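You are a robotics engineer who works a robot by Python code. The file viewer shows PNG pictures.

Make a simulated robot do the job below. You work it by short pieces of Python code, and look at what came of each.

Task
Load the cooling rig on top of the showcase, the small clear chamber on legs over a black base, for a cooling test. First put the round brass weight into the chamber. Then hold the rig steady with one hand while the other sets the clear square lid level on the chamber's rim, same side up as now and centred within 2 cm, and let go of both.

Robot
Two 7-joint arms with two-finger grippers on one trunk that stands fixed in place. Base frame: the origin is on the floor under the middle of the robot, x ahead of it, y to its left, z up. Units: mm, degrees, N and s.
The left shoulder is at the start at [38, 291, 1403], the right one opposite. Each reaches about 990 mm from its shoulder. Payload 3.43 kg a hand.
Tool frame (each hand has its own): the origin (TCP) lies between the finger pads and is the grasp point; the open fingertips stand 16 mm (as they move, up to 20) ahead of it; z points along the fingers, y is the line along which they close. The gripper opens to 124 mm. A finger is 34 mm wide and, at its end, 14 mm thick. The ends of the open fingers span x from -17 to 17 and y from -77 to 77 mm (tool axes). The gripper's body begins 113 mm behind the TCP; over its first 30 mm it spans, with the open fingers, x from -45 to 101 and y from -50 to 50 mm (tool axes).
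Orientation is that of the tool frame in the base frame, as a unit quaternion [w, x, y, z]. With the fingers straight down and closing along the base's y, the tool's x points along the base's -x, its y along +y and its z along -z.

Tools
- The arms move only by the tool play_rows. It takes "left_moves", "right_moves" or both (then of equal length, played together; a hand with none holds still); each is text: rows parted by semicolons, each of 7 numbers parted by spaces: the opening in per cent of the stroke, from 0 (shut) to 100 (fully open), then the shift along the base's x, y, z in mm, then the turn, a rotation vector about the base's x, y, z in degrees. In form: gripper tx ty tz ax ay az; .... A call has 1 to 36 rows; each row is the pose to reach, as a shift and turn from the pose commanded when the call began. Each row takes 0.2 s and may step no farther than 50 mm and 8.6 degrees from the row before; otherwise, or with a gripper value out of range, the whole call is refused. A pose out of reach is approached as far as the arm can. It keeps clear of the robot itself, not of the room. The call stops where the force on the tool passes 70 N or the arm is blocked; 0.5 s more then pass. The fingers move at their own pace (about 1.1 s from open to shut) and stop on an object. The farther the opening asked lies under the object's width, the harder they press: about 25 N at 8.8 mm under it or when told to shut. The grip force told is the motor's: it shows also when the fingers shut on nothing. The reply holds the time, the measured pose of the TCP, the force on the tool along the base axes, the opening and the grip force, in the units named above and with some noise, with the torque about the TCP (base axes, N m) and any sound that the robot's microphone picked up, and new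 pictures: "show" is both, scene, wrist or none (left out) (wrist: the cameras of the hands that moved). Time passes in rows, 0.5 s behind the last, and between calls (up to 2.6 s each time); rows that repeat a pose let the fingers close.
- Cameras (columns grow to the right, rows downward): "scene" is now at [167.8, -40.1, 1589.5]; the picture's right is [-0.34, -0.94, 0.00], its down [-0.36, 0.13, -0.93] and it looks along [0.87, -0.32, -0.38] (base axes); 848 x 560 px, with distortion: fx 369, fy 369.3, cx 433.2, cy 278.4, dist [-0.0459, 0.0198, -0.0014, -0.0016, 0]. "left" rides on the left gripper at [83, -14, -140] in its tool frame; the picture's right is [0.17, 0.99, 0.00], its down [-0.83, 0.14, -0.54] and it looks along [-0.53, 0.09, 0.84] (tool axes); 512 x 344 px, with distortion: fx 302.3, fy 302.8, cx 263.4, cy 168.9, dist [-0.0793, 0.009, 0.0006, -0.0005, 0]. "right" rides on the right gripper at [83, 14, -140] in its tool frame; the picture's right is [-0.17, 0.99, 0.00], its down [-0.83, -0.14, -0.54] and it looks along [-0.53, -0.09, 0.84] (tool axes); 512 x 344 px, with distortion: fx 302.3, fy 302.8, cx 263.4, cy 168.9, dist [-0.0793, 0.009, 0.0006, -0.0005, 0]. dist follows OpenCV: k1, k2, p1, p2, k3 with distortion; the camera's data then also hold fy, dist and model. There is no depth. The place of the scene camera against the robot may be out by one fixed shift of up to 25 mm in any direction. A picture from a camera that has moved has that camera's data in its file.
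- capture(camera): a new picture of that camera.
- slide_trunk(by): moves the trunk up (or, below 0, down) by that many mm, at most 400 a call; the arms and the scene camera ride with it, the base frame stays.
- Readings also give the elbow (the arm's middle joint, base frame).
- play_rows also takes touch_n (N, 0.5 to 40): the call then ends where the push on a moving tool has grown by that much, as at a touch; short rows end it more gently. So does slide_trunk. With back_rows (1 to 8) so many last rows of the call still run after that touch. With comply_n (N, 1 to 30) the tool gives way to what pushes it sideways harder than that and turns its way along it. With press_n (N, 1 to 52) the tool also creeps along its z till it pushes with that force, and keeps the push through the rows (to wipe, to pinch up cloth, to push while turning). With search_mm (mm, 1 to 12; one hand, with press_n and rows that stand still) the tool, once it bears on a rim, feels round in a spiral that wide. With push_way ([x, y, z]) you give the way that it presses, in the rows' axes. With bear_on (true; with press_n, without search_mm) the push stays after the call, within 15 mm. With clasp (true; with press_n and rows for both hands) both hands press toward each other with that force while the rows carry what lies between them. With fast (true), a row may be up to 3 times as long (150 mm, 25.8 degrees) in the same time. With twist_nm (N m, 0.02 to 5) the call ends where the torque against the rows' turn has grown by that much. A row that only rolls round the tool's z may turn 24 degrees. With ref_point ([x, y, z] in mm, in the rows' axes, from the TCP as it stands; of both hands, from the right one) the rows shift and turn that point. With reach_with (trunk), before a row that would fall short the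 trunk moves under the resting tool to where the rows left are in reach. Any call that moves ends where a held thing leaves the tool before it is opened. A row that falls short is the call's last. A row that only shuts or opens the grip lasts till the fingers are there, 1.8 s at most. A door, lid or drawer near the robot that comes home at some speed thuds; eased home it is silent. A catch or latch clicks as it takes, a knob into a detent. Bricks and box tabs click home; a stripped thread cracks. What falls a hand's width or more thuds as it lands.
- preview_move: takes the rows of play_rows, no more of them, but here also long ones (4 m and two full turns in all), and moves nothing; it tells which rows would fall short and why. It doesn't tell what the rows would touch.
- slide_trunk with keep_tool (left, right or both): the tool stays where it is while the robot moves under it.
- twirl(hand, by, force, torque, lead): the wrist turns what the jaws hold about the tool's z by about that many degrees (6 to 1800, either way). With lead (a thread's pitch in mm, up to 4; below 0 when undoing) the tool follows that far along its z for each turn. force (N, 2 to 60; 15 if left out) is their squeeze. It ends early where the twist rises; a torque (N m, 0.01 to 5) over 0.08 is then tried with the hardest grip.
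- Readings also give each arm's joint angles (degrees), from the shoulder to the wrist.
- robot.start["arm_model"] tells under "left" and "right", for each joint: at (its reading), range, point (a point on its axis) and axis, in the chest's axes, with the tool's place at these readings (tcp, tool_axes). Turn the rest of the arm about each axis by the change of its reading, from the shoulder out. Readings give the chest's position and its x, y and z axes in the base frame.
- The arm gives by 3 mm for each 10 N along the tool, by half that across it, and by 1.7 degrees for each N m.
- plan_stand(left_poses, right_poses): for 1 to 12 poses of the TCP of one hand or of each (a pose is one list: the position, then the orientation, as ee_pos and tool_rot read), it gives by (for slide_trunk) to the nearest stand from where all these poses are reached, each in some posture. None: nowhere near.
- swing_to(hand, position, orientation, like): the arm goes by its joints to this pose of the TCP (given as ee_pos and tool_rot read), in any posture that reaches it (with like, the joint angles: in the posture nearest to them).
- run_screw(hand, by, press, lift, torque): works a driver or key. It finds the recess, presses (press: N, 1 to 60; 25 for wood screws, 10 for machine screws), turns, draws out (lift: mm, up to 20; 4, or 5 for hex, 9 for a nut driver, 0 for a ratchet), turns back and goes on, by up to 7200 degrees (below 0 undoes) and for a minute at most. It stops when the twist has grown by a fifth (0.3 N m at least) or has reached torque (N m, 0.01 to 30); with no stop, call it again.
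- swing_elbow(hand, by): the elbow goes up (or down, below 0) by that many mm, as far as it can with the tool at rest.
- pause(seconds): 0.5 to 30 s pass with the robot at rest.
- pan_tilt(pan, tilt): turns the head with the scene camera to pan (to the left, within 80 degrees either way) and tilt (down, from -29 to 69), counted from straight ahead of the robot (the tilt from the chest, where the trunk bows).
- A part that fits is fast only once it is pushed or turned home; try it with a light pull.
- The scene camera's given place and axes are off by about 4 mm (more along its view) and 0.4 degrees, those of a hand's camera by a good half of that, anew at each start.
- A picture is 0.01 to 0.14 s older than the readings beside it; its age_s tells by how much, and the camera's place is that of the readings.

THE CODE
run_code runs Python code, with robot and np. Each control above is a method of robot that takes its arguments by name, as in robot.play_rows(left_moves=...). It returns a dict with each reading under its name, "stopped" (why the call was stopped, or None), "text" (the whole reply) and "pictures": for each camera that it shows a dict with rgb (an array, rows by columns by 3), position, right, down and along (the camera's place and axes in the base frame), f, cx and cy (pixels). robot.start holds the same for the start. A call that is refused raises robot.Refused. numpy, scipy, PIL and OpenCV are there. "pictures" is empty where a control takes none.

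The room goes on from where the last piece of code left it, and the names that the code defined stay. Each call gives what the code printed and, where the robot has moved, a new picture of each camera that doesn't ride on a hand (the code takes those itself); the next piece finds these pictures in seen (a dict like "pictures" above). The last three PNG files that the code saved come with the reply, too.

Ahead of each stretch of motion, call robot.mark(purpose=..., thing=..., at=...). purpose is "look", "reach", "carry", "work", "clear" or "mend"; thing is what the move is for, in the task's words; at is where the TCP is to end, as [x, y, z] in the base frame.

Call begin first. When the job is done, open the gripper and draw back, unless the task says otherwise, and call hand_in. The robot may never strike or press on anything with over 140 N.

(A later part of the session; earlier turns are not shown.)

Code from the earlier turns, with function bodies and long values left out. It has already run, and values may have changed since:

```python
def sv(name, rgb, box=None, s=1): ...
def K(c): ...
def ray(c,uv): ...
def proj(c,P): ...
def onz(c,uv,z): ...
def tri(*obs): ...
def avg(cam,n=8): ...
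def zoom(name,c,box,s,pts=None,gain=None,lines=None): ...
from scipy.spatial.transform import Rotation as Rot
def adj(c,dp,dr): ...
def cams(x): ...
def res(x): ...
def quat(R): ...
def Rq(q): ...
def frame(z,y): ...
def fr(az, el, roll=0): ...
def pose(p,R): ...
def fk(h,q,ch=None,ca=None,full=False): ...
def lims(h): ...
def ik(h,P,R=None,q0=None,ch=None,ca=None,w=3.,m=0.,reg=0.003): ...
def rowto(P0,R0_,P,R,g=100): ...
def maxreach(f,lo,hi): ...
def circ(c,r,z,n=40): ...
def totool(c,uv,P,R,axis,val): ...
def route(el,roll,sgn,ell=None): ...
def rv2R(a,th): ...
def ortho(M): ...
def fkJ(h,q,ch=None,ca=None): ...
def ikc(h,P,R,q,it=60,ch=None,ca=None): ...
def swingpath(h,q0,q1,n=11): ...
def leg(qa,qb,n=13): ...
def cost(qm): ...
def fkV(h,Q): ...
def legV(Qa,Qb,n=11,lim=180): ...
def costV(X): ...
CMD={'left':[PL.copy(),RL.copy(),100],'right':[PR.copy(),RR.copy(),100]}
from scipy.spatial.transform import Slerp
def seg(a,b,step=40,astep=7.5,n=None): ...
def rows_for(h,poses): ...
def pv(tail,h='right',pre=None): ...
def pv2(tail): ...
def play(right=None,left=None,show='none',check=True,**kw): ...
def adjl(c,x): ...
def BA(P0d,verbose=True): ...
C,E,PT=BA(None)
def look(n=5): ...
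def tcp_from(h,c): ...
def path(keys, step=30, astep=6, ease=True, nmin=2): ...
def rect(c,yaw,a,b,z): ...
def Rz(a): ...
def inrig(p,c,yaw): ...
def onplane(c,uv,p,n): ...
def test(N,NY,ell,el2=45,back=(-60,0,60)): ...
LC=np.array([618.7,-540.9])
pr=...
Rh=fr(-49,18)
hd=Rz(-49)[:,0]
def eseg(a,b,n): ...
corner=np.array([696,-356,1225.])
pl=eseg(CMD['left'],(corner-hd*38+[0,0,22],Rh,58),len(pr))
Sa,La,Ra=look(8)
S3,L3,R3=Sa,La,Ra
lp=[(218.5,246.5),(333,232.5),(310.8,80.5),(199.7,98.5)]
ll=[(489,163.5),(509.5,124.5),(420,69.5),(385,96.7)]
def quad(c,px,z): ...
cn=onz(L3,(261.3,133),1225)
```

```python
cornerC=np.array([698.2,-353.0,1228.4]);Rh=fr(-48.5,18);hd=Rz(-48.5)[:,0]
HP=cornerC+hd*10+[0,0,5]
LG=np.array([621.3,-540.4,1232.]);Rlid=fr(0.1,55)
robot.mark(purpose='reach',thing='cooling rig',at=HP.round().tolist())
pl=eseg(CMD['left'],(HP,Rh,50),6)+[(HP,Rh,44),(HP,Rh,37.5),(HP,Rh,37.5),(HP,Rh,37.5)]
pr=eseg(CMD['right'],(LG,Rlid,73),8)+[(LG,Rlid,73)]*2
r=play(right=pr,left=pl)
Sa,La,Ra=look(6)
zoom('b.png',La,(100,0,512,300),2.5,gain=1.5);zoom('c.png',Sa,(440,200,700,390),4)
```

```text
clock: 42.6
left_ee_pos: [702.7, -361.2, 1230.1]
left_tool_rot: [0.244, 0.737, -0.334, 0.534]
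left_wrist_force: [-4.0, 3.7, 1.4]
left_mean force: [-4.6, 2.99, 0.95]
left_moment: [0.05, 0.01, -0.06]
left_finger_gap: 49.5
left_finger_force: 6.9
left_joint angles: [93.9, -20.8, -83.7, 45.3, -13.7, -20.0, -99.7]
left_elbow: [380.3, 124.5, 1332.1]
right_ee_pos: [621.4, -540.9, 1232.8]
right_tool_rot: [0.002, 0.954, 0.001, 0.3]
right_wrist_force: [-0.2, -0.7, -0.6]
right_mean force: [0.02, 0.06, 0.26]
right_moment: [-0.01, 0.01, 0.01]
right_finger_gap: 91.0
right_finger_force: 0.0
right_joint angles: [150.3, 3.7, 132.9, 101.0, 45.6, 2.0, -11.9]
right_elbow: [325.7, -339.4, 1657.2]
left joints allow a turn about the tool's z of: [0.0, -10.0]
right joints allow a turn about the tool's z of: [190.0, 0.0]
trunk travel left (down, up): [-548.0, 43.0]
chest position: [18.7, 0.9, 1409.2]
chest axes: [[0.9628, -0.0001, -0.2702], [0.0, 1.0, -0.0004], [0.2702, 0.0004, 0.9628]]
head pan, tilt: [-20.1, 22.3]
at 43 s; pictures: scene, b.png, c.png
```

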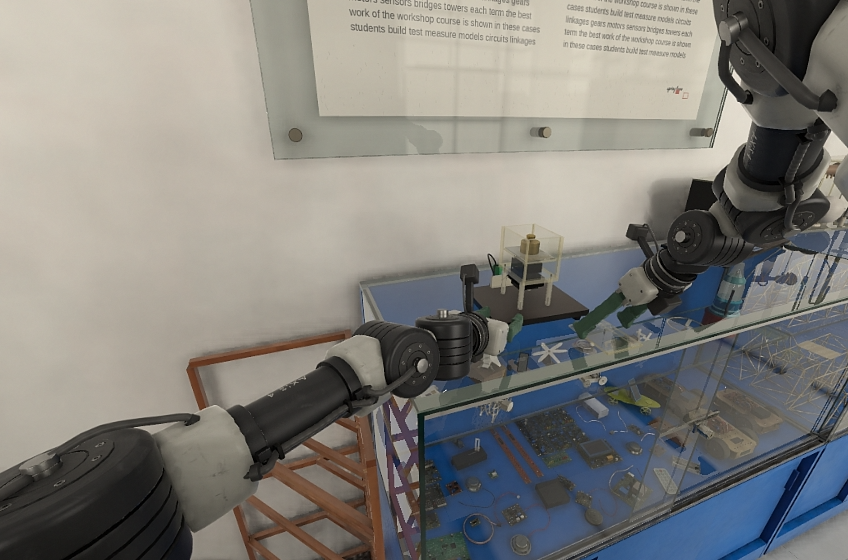

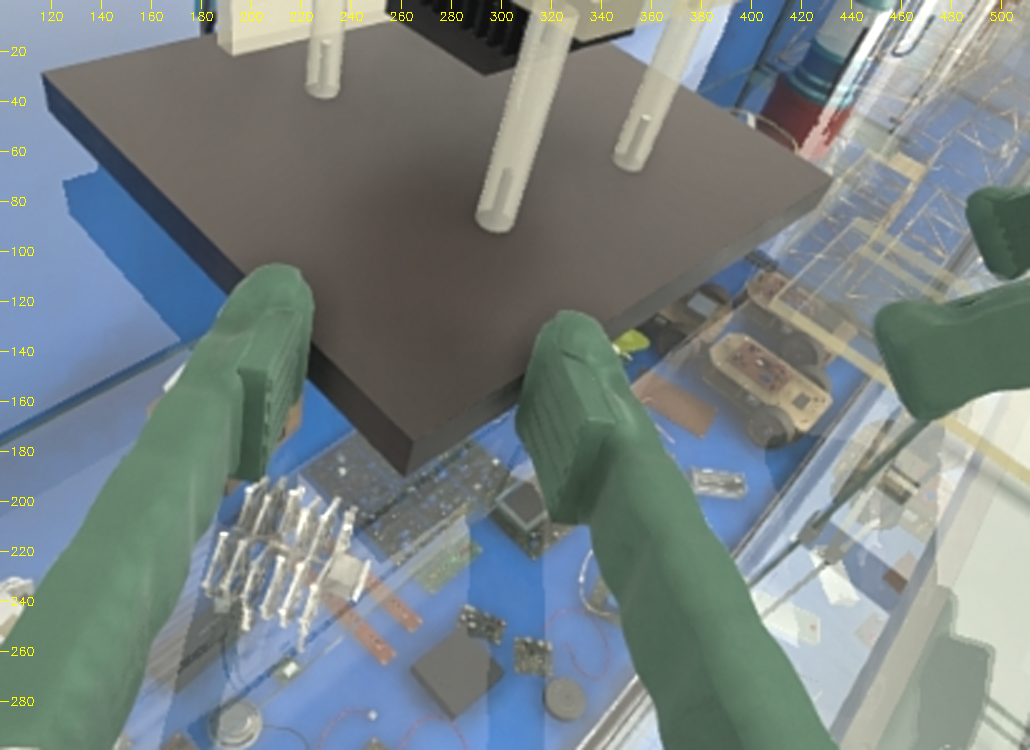

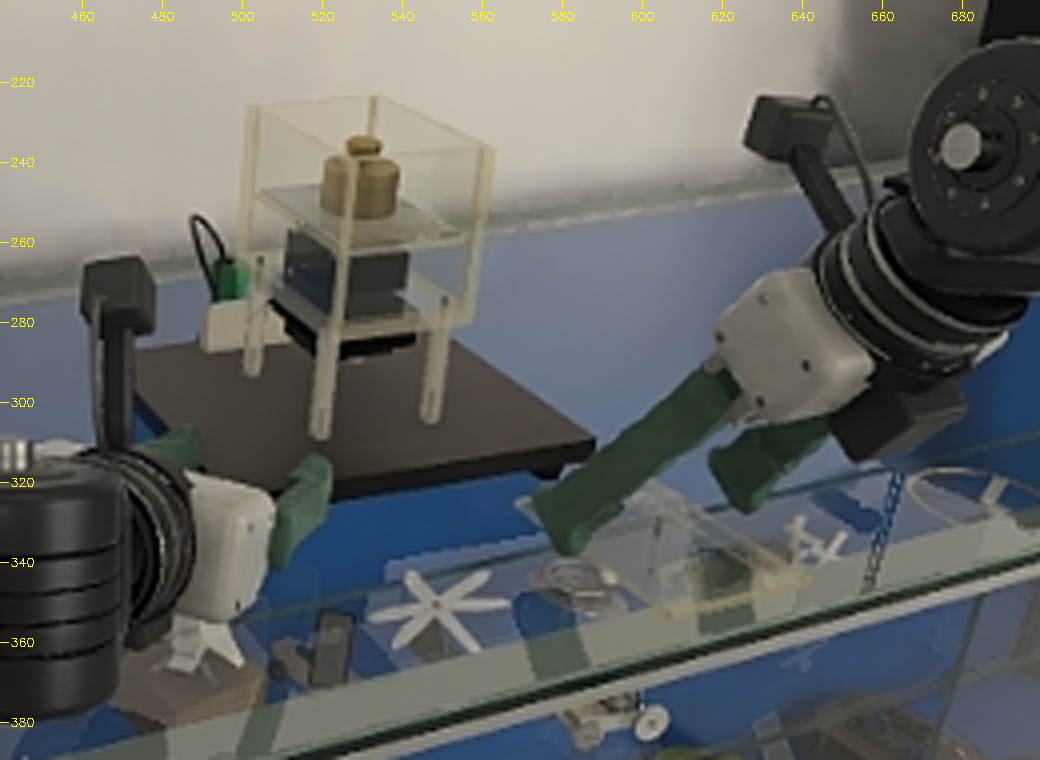

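```python
robot.mark(purpose='reach',thing='clear square lid',at=[621,-541,1224])
print(quad(Ra,[tuple(v) for v in proj(Ra,rect((618.2,-542.2),0.1,105.3,79.5,1208))[:4]],1208))
zoom('a0.png',Ra,(170,50,360,275),5,gain=2.5,lines=[proj(Ra,rect((618.2,-542.2),0.1,105.3,79.5,1208))])
pp=[((620.8,-540.5,z),Rlid,73) for z in (1230,1228,1227,1226,1225,1224,1223,1222,1221,1220)]
r=play(right=pp,touch_n=2)
Sa,La,Ra=look(6)
zoom('a.png',Ra,(170,50,360,275),5,gain=2.5,lines=[proj(Ra,rect((618.2,-542.2),0.1,105.3,79.5,1208))]);zoom('b.png',La,(390,60,512,210),7,gain=2)
```

```text
(array([ 618.2, -542.2, 1208. ]), array([105.3,  79.5, 105.3,  79.5]), np.float64(0.1))
clock: 45.2
left_ee_pos: [702.3, -361.0, 1230.2]
left_tool_rot: [0.245, 0.737, -0.333, 0.535]
left_wrist_force: [-3.0, 1.5, 1.9]
left_moment: [0.02, 0.01, -0.04]
left_finger_gap: 48.4
left_finger_force: 5.2
left_joint angles: [93.9, -20.6, -83.8, 45.7, -13.6, -20.3, -99.7]
left_elbow: [381.1, 125.7, 1335.6]
right_ee_pos: [620.1, -540.7, 1223.0]
right_tool_rot: [0.001, 0.954, -0.001, 0.301]
right_wrist_force: [0.5, -0.6, 2.3]
right_moment: [0.11, -0.01, 0.0]
right_finger_gap: 91.0
right_finger_force: 0.0
right_joint angles: [149.2, 4.0, 133.1, 101.3, 45.6, 0.7, -12.3]
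right_elbow: [332.0, -342.2, 1649.4]
right joints allow a turn about the tool's z of: [190.0, 0.0]
trunk travel left (down, up): [-548.0, 43.0]
chest position: [18.9, 0.9, 1409.2]
chest axes: [[0.9628, -0.0001, -0.2703], [0.0, 1.0, -0.0003], [0.2703, 0.0003, 0.9628]]
head pan, tilt: [-20.1, 22.3]
stopped in row 10 (right hand): the force on the tool changed by as much as was asked; the commanded pose now lies on the row's line, as far along as the tool got
at 45 s; pictures: scene, a0.png, a.png, b.png
```

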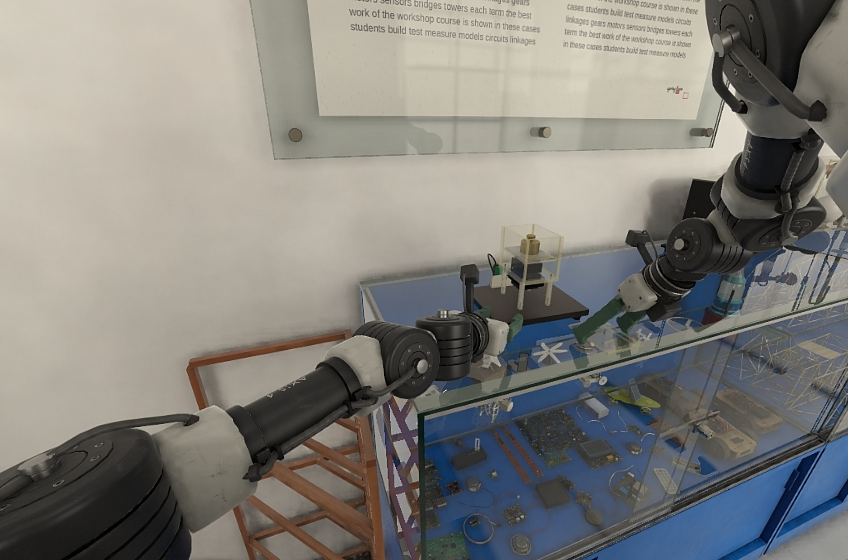

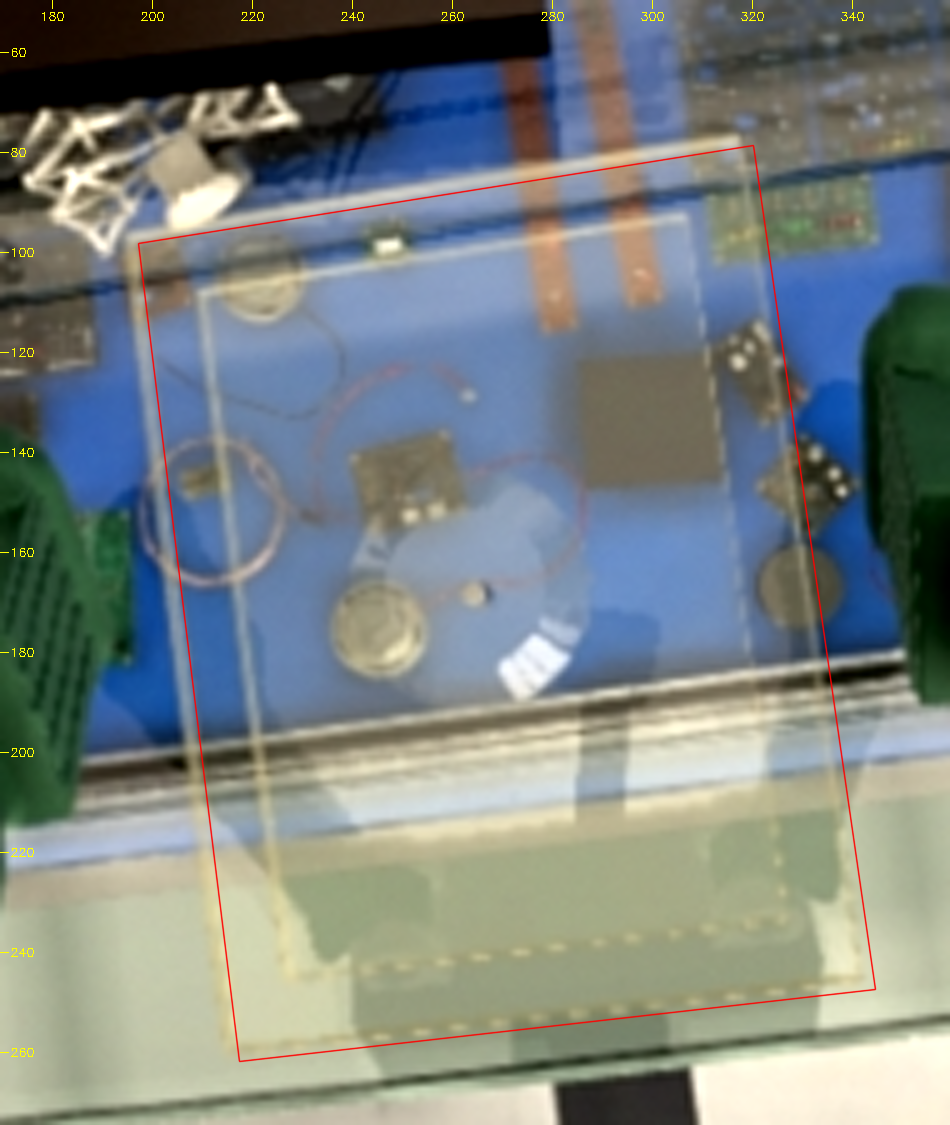

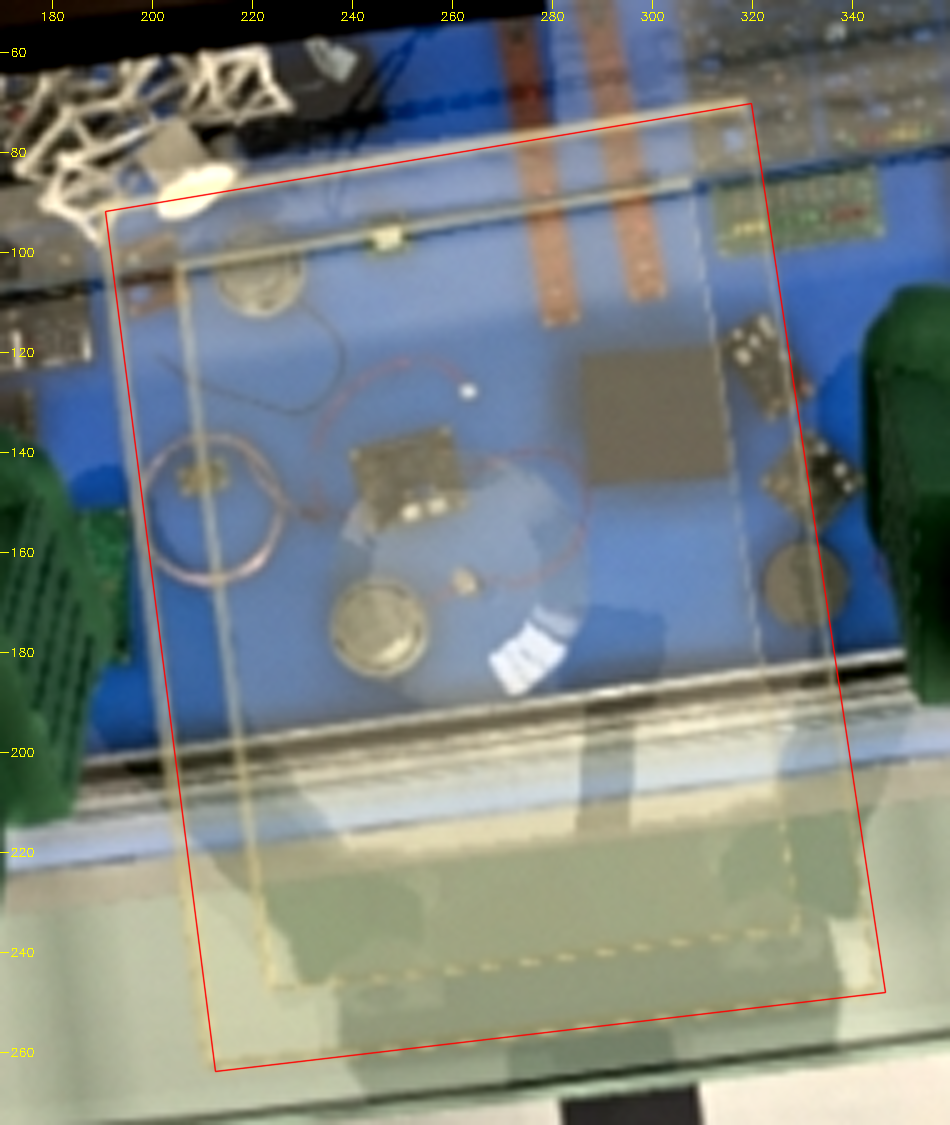

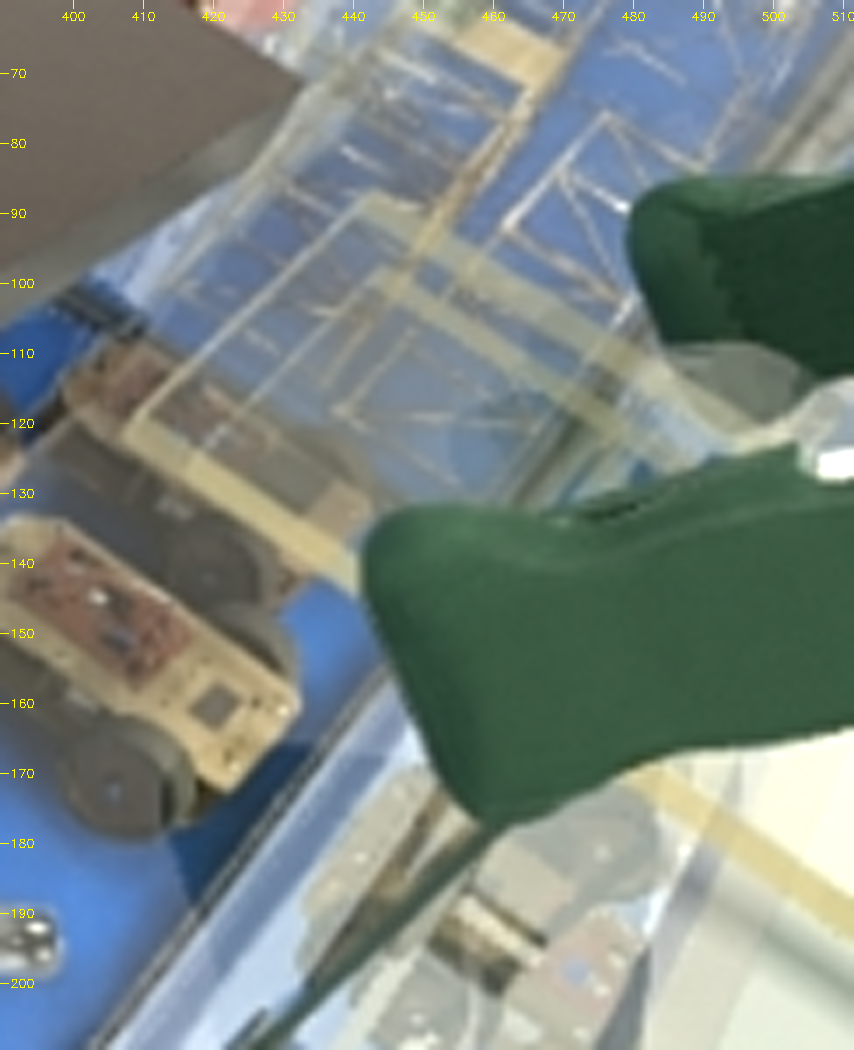

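```python
CMD['right']=[np.array([620.8,-540.5,1222.7]),Rlid,73]
P=np.array([620.8,-541.0,1223.3])
r=play(right=[(P,Rlid,68),(P,Rlid,63),(P,Rlid,58),(P,Rlid,58)])
RLID0=adjl(avg('right',6),E['r'])
if 75<r['right_finger_gap']<84:
    robot.mark(purpose='carry',thing='clear square lid',at=[775,-463,1395])
    r=play(right=[(P+[0,0,dz],Rlid,58) for dz in (2,7,15,22)])
Sa,La,Ra=look(6)
zoom('a0.png',RLID0,(170,50,360,275),5,gain=2.5);zoom('a.png',Ra,(170,50,360,275),5,gain=2.5);zoom('b.png',La,(390,30,512,210),6,gain=2)
```

```text
clock: 46.8
left_ee_pos: [702.3, -361.0, 1230.2]
left_tool_rot: [0.244, 0.737, -0.333, 0.535]
left_wrist_force: [-3.5, 2.2, 0.7]
left_mean force: [-2.57, 2.68, 1.1]
left_moment: [0.02, 0.0, -0.02]
left_finger_gap: 47.9
left_finger_force: 5.1
left_joint angles: [93.9, -20.6, -83.8, 45.7, -13.6, -20.4, -99.7]
left_elbow: [382.9, 123.9, 1335.1]
right_ee_pos: [620.3, -542.8, 1223.6]
right_tool_rot: [0.0, 0.954, 0.0, 0.301]
right_wrist_force: [0.2, -0.3, 0.2]
right_mean force: [-0.07, -0.16, -0.06]
right_moment: [-0.01, -0.03, 0.02]
right_finger_gap: 79.8
right_finger_force: 21.0
right_joint angles: [149.3, 4.0, 133.1, 101.2, 45.6, 0.8, -12.2]
right_elbow: [332.0, -342.2, 1649.4]
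right joints allow a turn about the tool's z of: [190.0, 0.0]
trunk travel left (down, up): [-548.0, 43.0]
chest position: [19.0, 0.8, 1409.2]
chest axes: [[0.9627, -0.0001, -0.2705], [0.0, 1.0, -0.0003], [0.2705, 0.0003, 0.9627]]
head pan, tilt: [-20.1, 22.3]
clock: 48.0
left_ee_pos: [702.3, -361.0, 1230.2]
left_tool_rot: [0.244, 0.737, -0.333, 0.535]
left_wrist_force: [-2.9, 2.1, 1.4]
left_moment: [0.03, -0.03, 0.0]
left_finger_gap: 47.9
left_finger_force: 4.7
left_joint angles: [93.9, -20.6, -83.8, 45.7, -13.6, -20.4, -99.7]
left_elbow: [381.5, 126.3, 1335.4]
right_ee_pos: [620.9, -541.1, 1244.8]
right_tool_rot: [0.0, 0.954, 0.0, 0.301]
right_wrist_force: [0.3, 0.7, -1.3]
right_moment: [0.02, -0.03, -0.01]
right_finger_gap: 79.8
right_finger_force: 20.4
right_joint angles: [151.2, 3.5, 131.8, 100.8, 46.5, 3.1, -11.6]
right_elbow: [320.4, -336.4, 1660.5]
right joints allow a turn about the tool's z of: [190.0, 0.0]
trunk travel left (down, up): [-548.0, 43.0]
chest position: [19.0, 0.9, 1409.2]
chest axes: [[0.9627, -0.0001, -0.2704], [0.0, 1.0, -0.0003], [0.2704, 0.0003, 0.9627]]
head pan, tilt: [-20.1, 22.3]
at 48 s; pictures: scene, a0.png, a.png, b.png
```

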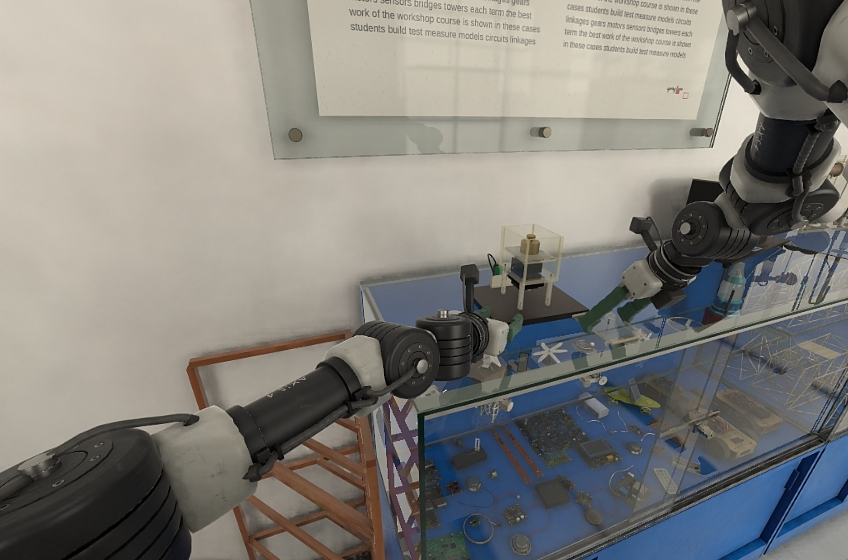

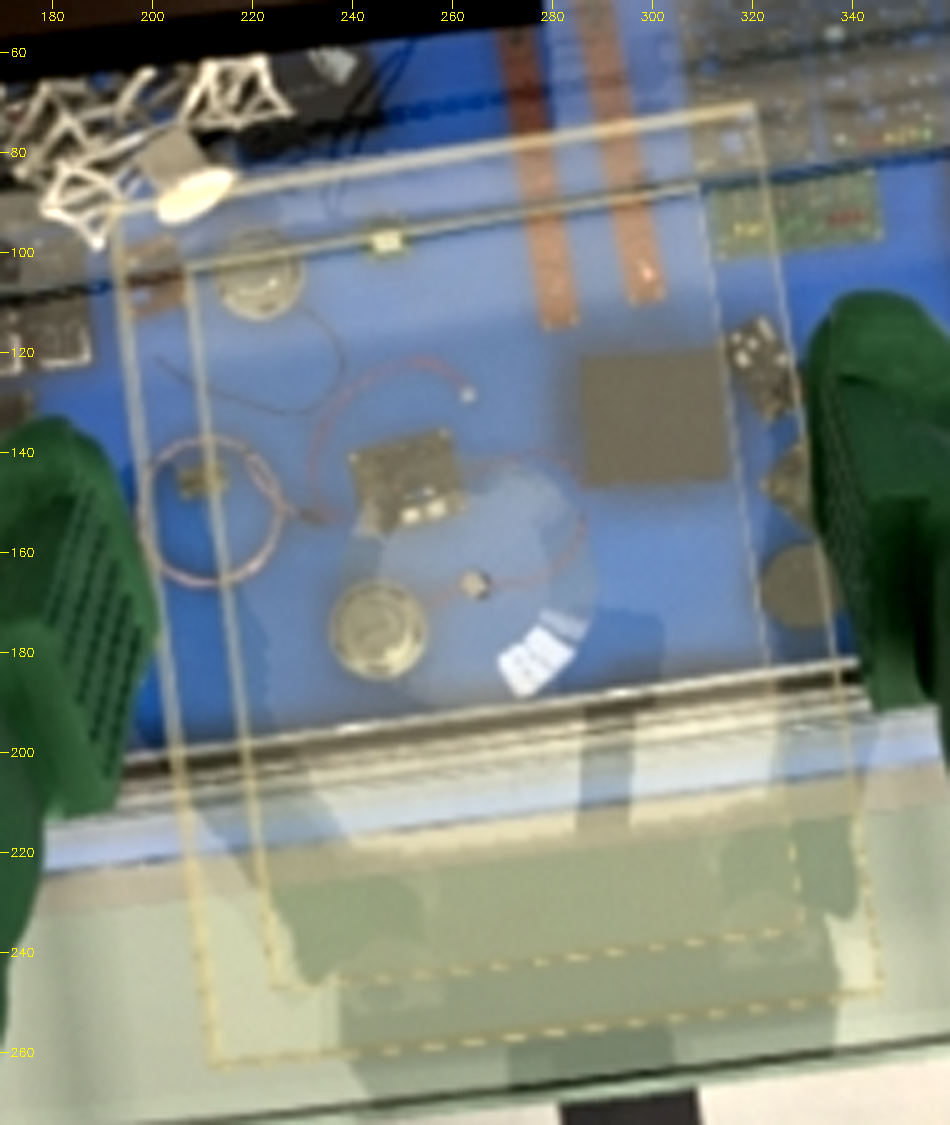

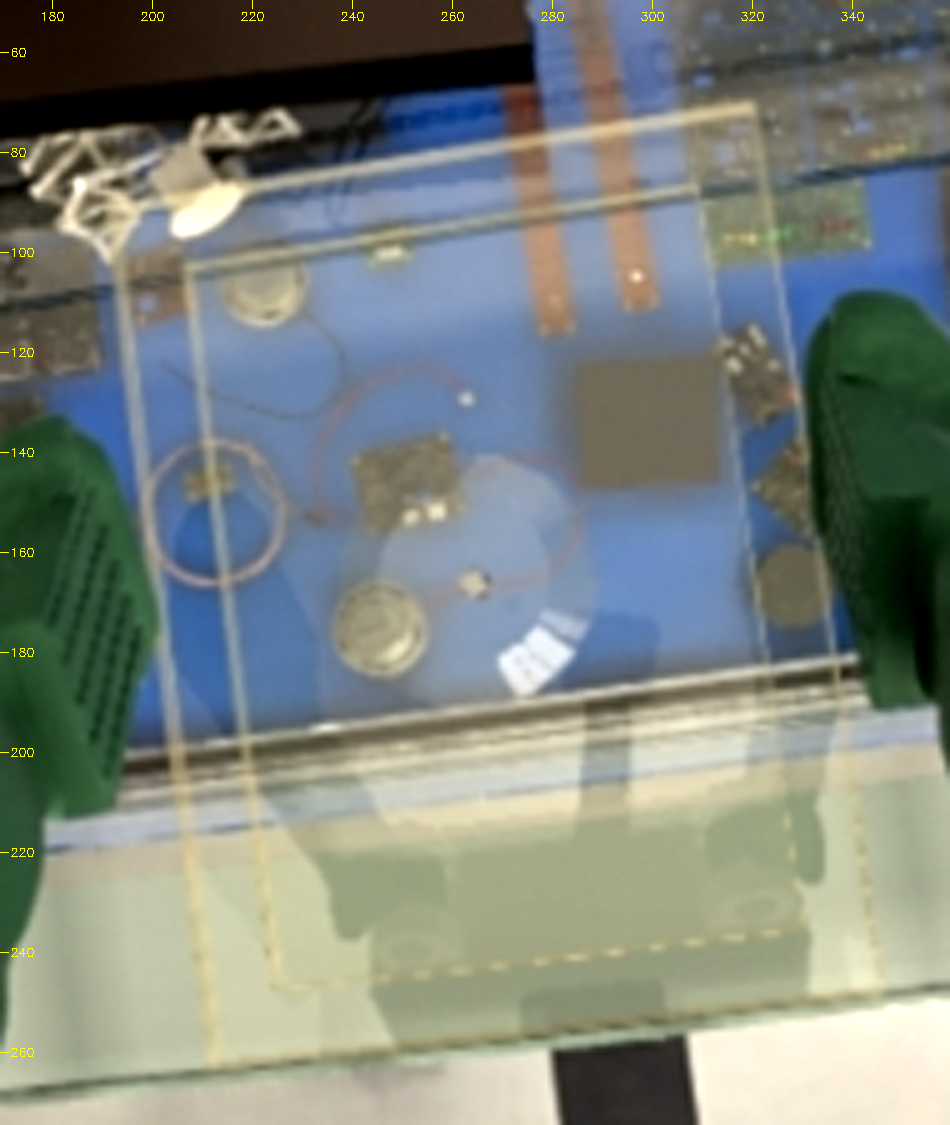

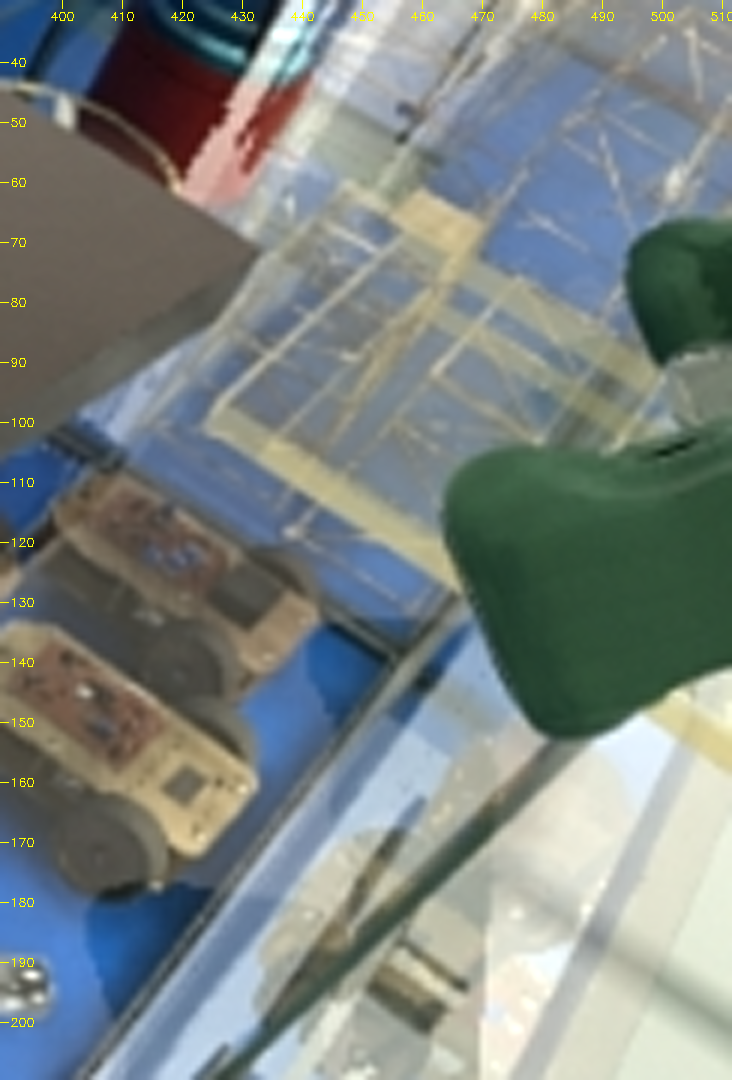

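```python
P=CMD['right'][0]
pp=path([(*P,0.1,55,58),(626,-530,1340,-0.5,55,58),(650,-507,1405,-1.5,55,58),(700,-480,1416,-2.7,55,58),(776.3,-462.7,1409,-3.45,55,58)],step=26)
pp+=pp[-1:]*2
r=play(right=pp)
Sa,La,Ra=look(8)
zoom('a.png',Ra,(170,50,360,275),5,gain=2.5);zoom('c.png',Sa,(480,190,590,300),9,gain=1.5)
```

```text
clock: 51.8
left_ee_pos: [702.2, -360.8, 1230.2]
left_tool_rot: [0.244, 0.737, -0.334, 0.534]
left_wrist_force: [-3.0, 3.2, 0.7]
left_mean force: [-3.33, 2.88, 1.62]
left_moment: [-0.01, -0.01, -0.05]
left_finger_gap: 47.6
left_finger_force: 3.4
left_joint angles: [93.7, -20.7, -83.9, 45.6, -13.6, -20.3, -99.7]
left_elbow: [380.7, 125.3, 1336.1]
right_ee_pos: [776.8, -461.7, 1408.2]
right_tool_rot: [0.008, 0.953, -0.03, 0.302]
right_wrist_force: [-0.4, 0.5, -0.3]
right_mean force: [-0.07, 0.08, -0.79]
right_moment: [0.01, 0.0, 0.01]
right_finger_gap: 79.8
right_finger_force: 20.2
right_joint angles: [150.4, 1.3, 141.1, 61.5, 43.8, 31.5, 21.0]
right_elbow: [327.9, -320.6, 1658.3]
right joints allow a turn about the tool's z of: [150.0, 0.0]
trunk travel left (down, up): [-548.0, 43.0]
chest position: [18.9, 1.5, 1409.0]
chest axes: [[0.9633, -0.0001, -0.2683], [0.0, 1.0, -0.0004], [0.2683, 0.0004, 0.9633]]
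head pan, tilt: [-20.1, 22.3]
at 52 s; pictures: scene, a.png, c.png
```

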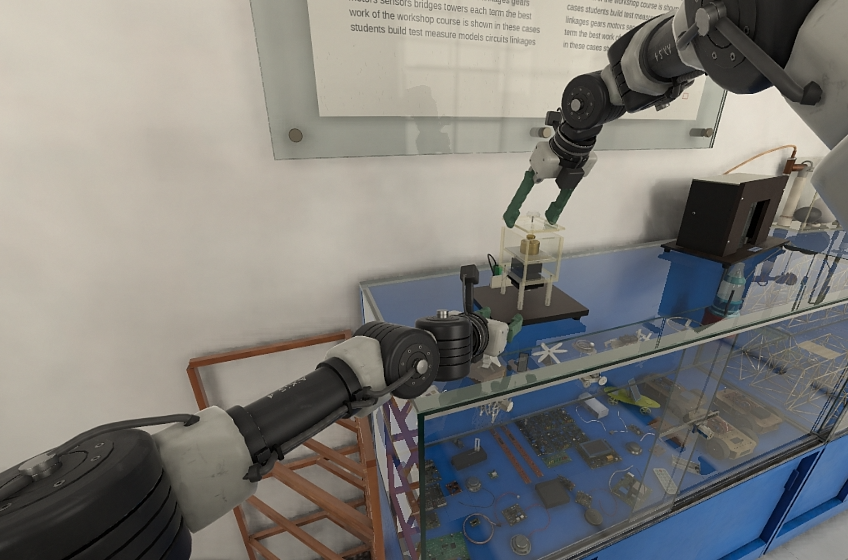

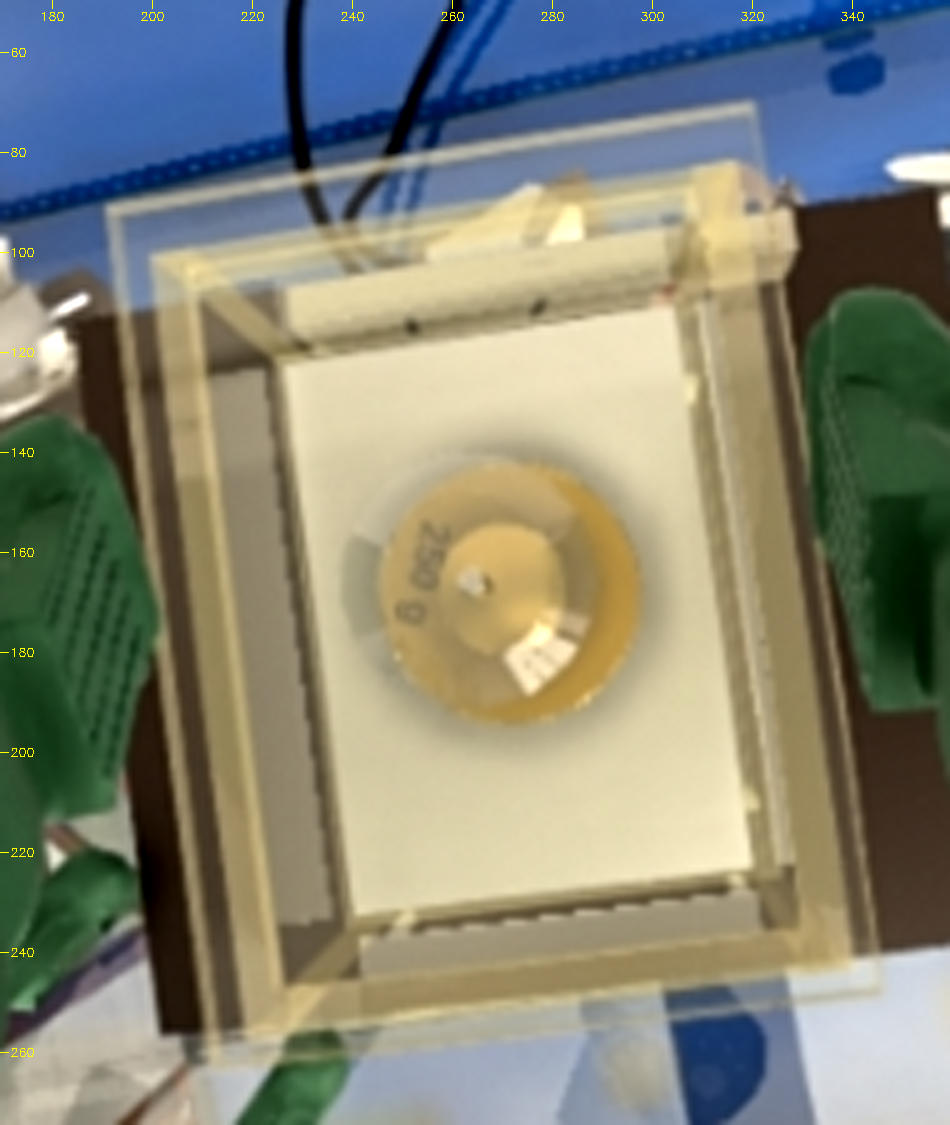

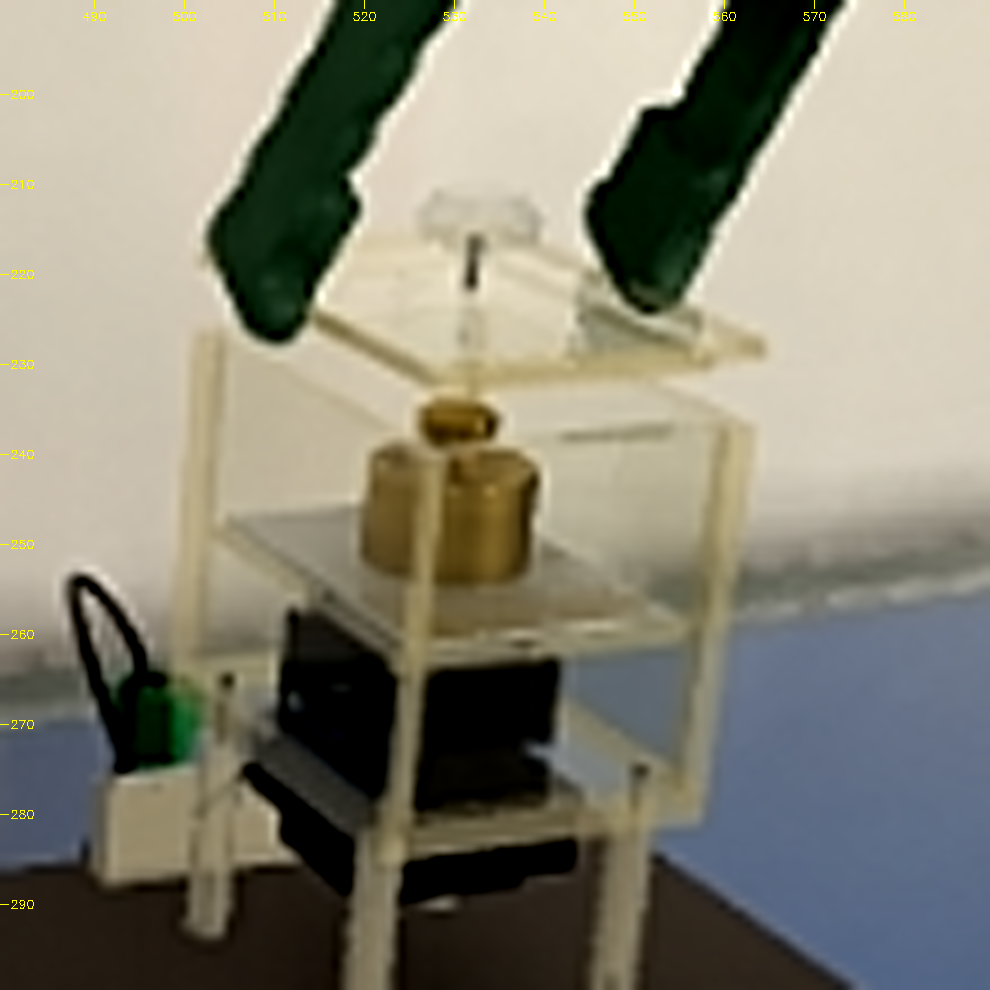

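```python
lidpx=[(211.7,263),(346,248.3),(320.5,69.7),(190.3,90.3)];rimpx=[(219.5,257.5),(340,243.3),(317,81.5),(199.5,100.3)]
for z in (1391,1392.5,1394): print('lid',quad(Ra,lidpx,z))
for z in (1372,1374,1376): print('rim',quad(Ra,rimpx,z))
```

```text
lid (array([ 775.5, -462.3, 1391. ]), array([107.8,  81. , 107.5,  81.6]), np.float64(-3.68))
lid (array([ 775.4, -462.4, 1392.5]), array([106.9,  80.4, 106.6,  81. ]), np.float64(-3.68))
lid (array([ 775.3, -462.5, 1394. ]), array([106. ,  79.7, 105.7,  80.3]), np.float64(-3.68))
rim (array([ 774.5, -461.8, 1372. ]), array([107.9,  80.3, 107.4,  81. ]), np.float64(-3.62))
rim (array([ 774.4, -461.9, 1374. ]), array([106.8,  79.5, 106.4,  80.2]), np.float64(-3.62))
rim (array([ 774.3, -462.1, 1376. ]), array([105.7,  78.7, 105.3,  79.4]), np.float64(-3.62))
at 52 s; pictures: none, as the robot has not moved
```

```python
Rs=fr(-3.45,55);SP=np.array([775.5,-462.2,1393.])
robot.mark(purpose='carry',thing='clear square lid',at=SP.round().tolist())
pr=[(SP+[0,0,dz],Rs,58) for dz in (14,11,9,8,8,8)]
pl=[(HP,Rh,35)]*6
r=play(right=pr,left=pl)
Sa,La,Ra=look(8)
zoom('a.png',Ra,(170,50,360,275),5,gain=2.5);zoom('c.png',Sa,(480,190,590,300),9,gain=1.5);zoom('b.png',La,(100,0,512,300),2.5,gain=1.5)
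```

```text
clock: 53.0
left_ee_pos: [702.6, -359.3, 1230.2]
left_tool_rot: [0.244, 0.737, -0.333, 0.535]
left_wrist_force: [-3.6, 3.8, 1.2]
left_mean force: [-3.88, 3.96, 1.12]
left_moment: [0.04, -0.02, -0.02]
left_finger_gap: 46.2
left_finger_force: 6.9
left_joint angles: [93.7, -20.6, -83.9, 45.7, -13.5, -20.3, -99.7]
left_elbow: [378.3, 125.0, 1334.2]
right_ee_pos: [775.7, -464.1, 1398.8]
right_tool_rot: [0.008, 0.953, -0.03, 0.302]
right_wrist_force: [0.0, -0.1, -1.3]
right_mean force: [0.45, -0.19, -0.39]
right_moment: [0.01, -0.04, -0.01]
right_finger_gap: 79.8
right_finger_force: 20.3
right_joint angles: [149.9, 1.0, 140.7, 62.6, 43.7, 30.2, 20.5]
right_elbow: [333.3, -318.4, 1653.7]
left joints allow a turn about the tool's z of: [0.0, -10.0]
right joints allow a turn about the tool's z of: [150.0, 0.0]
trunk travel left (down, up): [-548.0, 43.0]
chest position: [18.7, 1.7, 1408.9]
chest axes: [[0.9634, -0.0001, -0.2682], [0.0, 1.0, -0.0006], [0.2682, 0.0005, 0.9634]]
head pan, tilt: [-20.1, 22.3]
at 53 s; pictures: scene, a.png, c.png, b.png
```

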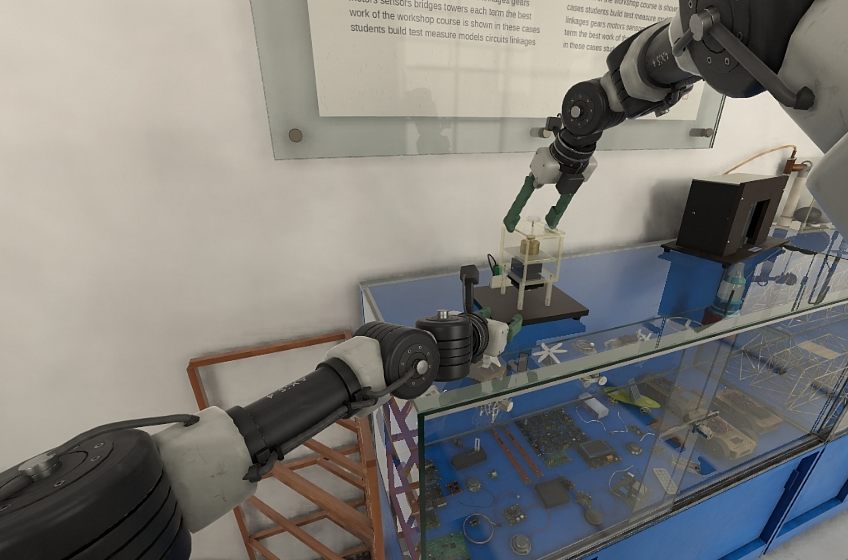

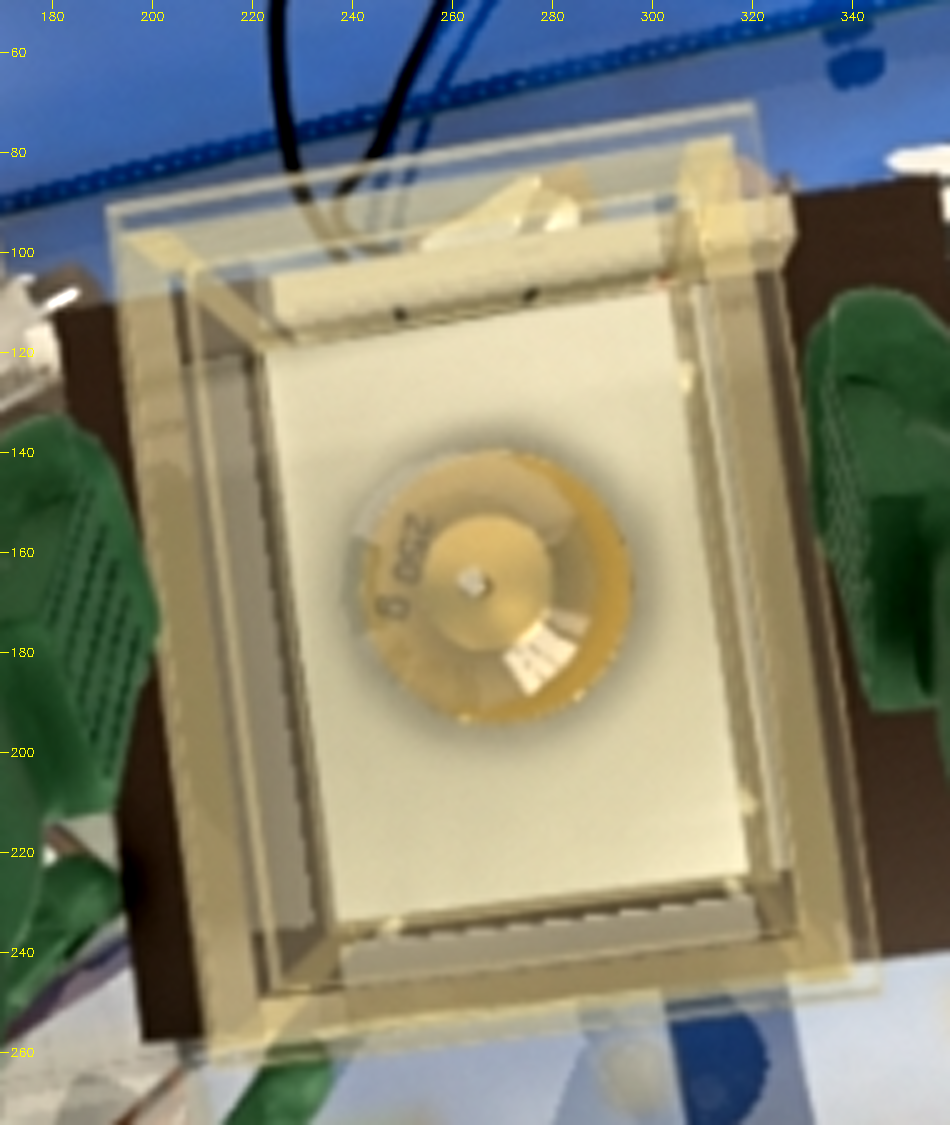

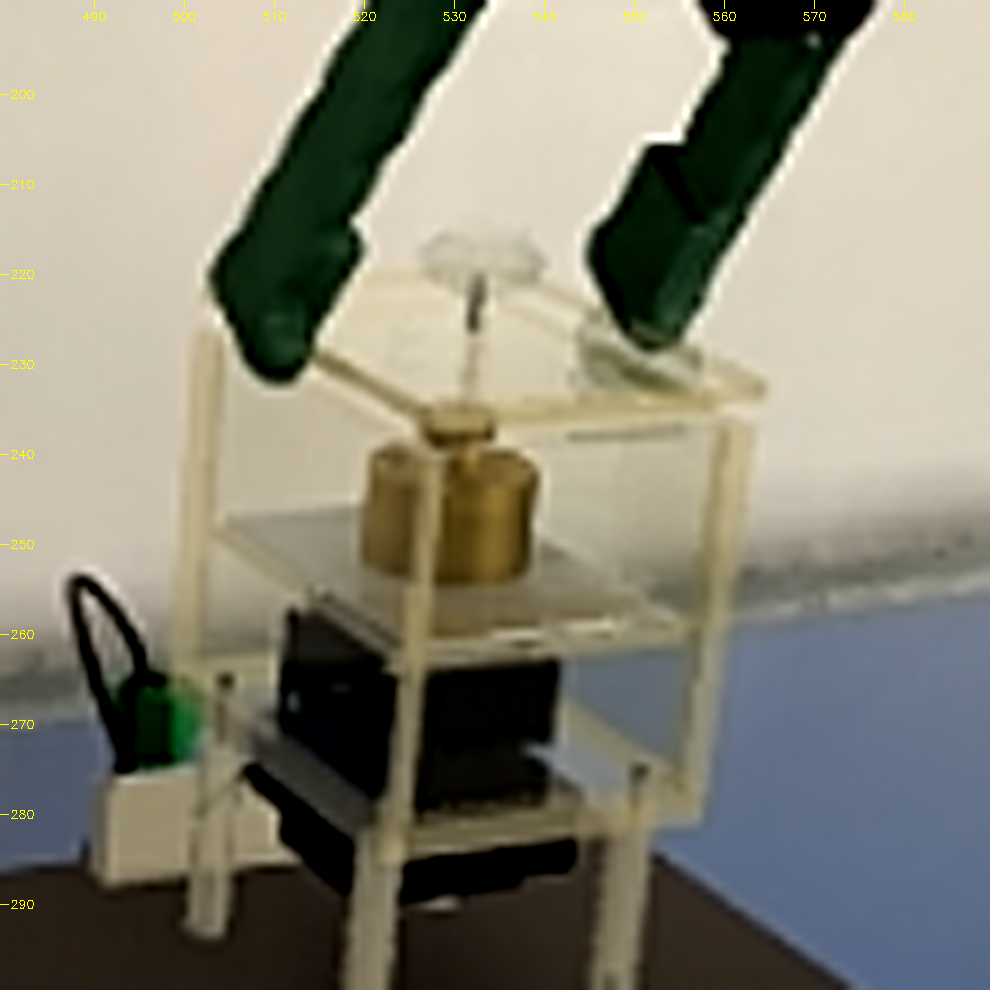

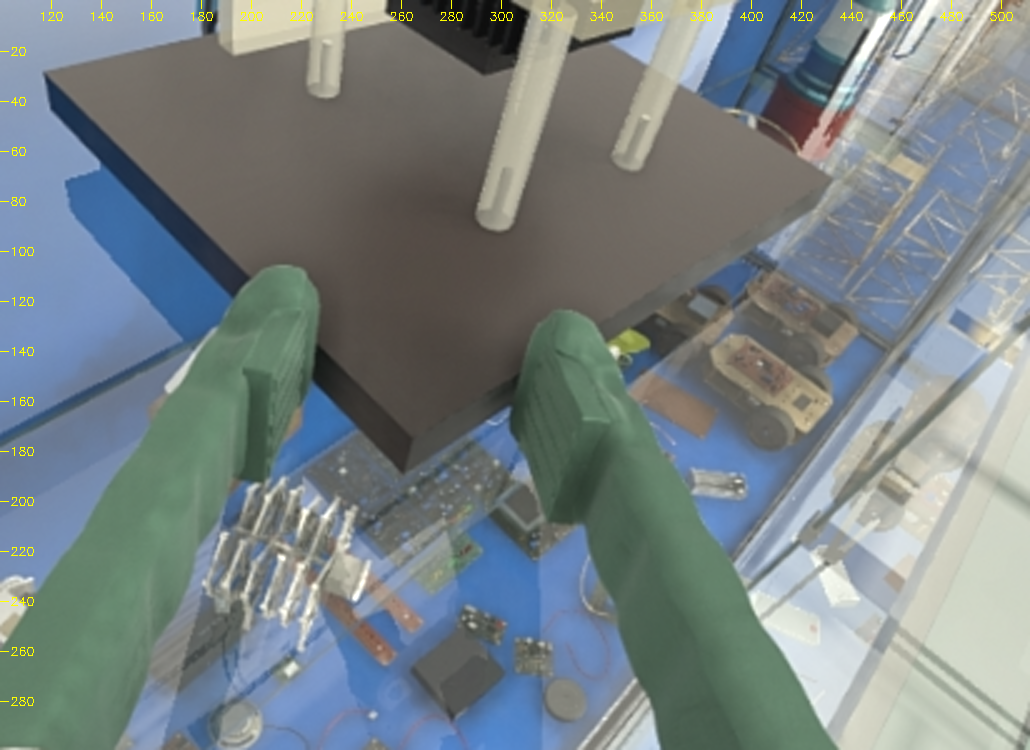

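```python
rimpx=[(212.5,259.5),(339.5,245.3),(316,76.5),(192.5,96.5)]
def fitz(c,px,z0):
    zs=np.arange(z0-8,z0+8,.1);i=np.argmin([abs(quad(c,px,z)[1].sum()-372) for z in zs]);return quad(c,px,zs[i])
a=fitz(Ra,lidpx,1385);b=fitz(Ra,rimpx,1374);print(a,b);d=b[0]-a[0];print(d)
P=CMD['right'][0]+[d[0],d[1],0]
pr=[(P,Rs,58)]*2+[(P+[0,0,-dz],Rs,58) for dz in np.arange(1,11.1,1)]
r=play(right=pr,left=[(HP,Rh,35)]*len(pr),touch_n=2.5)
CMD['left']=[HP.copy(),Rh,35]
Sa,La,Ra=look(8)
zoom('a.png',Ra,(170,50,360,275),5,gain=2.5);zoom('c.png',Sa,(480,190,590,300),9,gain=1.5)
```

```text
(array([ 773.7, -465. , 1384.6]), array([106.1,  79.7, 105.8,  80.4]), np.float64(-3.75)) (array([ 773.5, -462.8, 1374.2]), array([105.8,  79.9, 105.7,  80.6]), np.float64(-3.86))
[ -0.2   2.2 -10.4]
clock: 55.6
left_ee_pos: [702.3, -359.0, 1230.3]
left_tool_rot: [0.245, 0.737, -0.333, 0.535]
left_wrist_force: [-2.2, 3.3, 2.0]
left_moment: [-0.02, 0.01, 0.02]
left_finger_gap: 45.5
left_finger_force: 5.3
left_joint angles: [93.7, -20.4, -83.9, 46.1, -13.5, -20.5, -99.7]
left_elbow: [381.8, 128.2, 1336.2]
right_ee_pos: [774.9, -461.8, 1393.6]
right_tool_rot: [0.008, 0.953, -0.03, 0.302]
right_wrist_force: [0.1, -0.5, -0.7]
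right_moment: [-0.03, -0.01, 0.01]
right_finger_gap: 79.8
right_finger_force: 20.5
right_joint angles: [149.7, 0.4, 140.5, 63.4, 43.6, 29.3, 20.4]
right_elbow: [329.8, -314.3, 1653.6]
left joints allow a turn about the tool's z of: [0.0, -10.0]
right joints allow a turn about the tool's z of: [150.0, 0.0]
trunk travel left (down, up): [-549.0, 42.0]
chest position: [18.9, 1.3, 1408.9]
chest axes: [[0.9633, -0.0001, -0.2684], [0.0, 1.0, -0.0003], [0.2684, 0.0003, 0.9633]]
head pan, tilt: [-20.1, 22.3]
stopped in row 10 (right hand): the force on the tool changed by as much as was asked; the commanded pose now lies on the row's line, as far along as the tool got
at 56 s; pictures: scene, a.png, c.png
```

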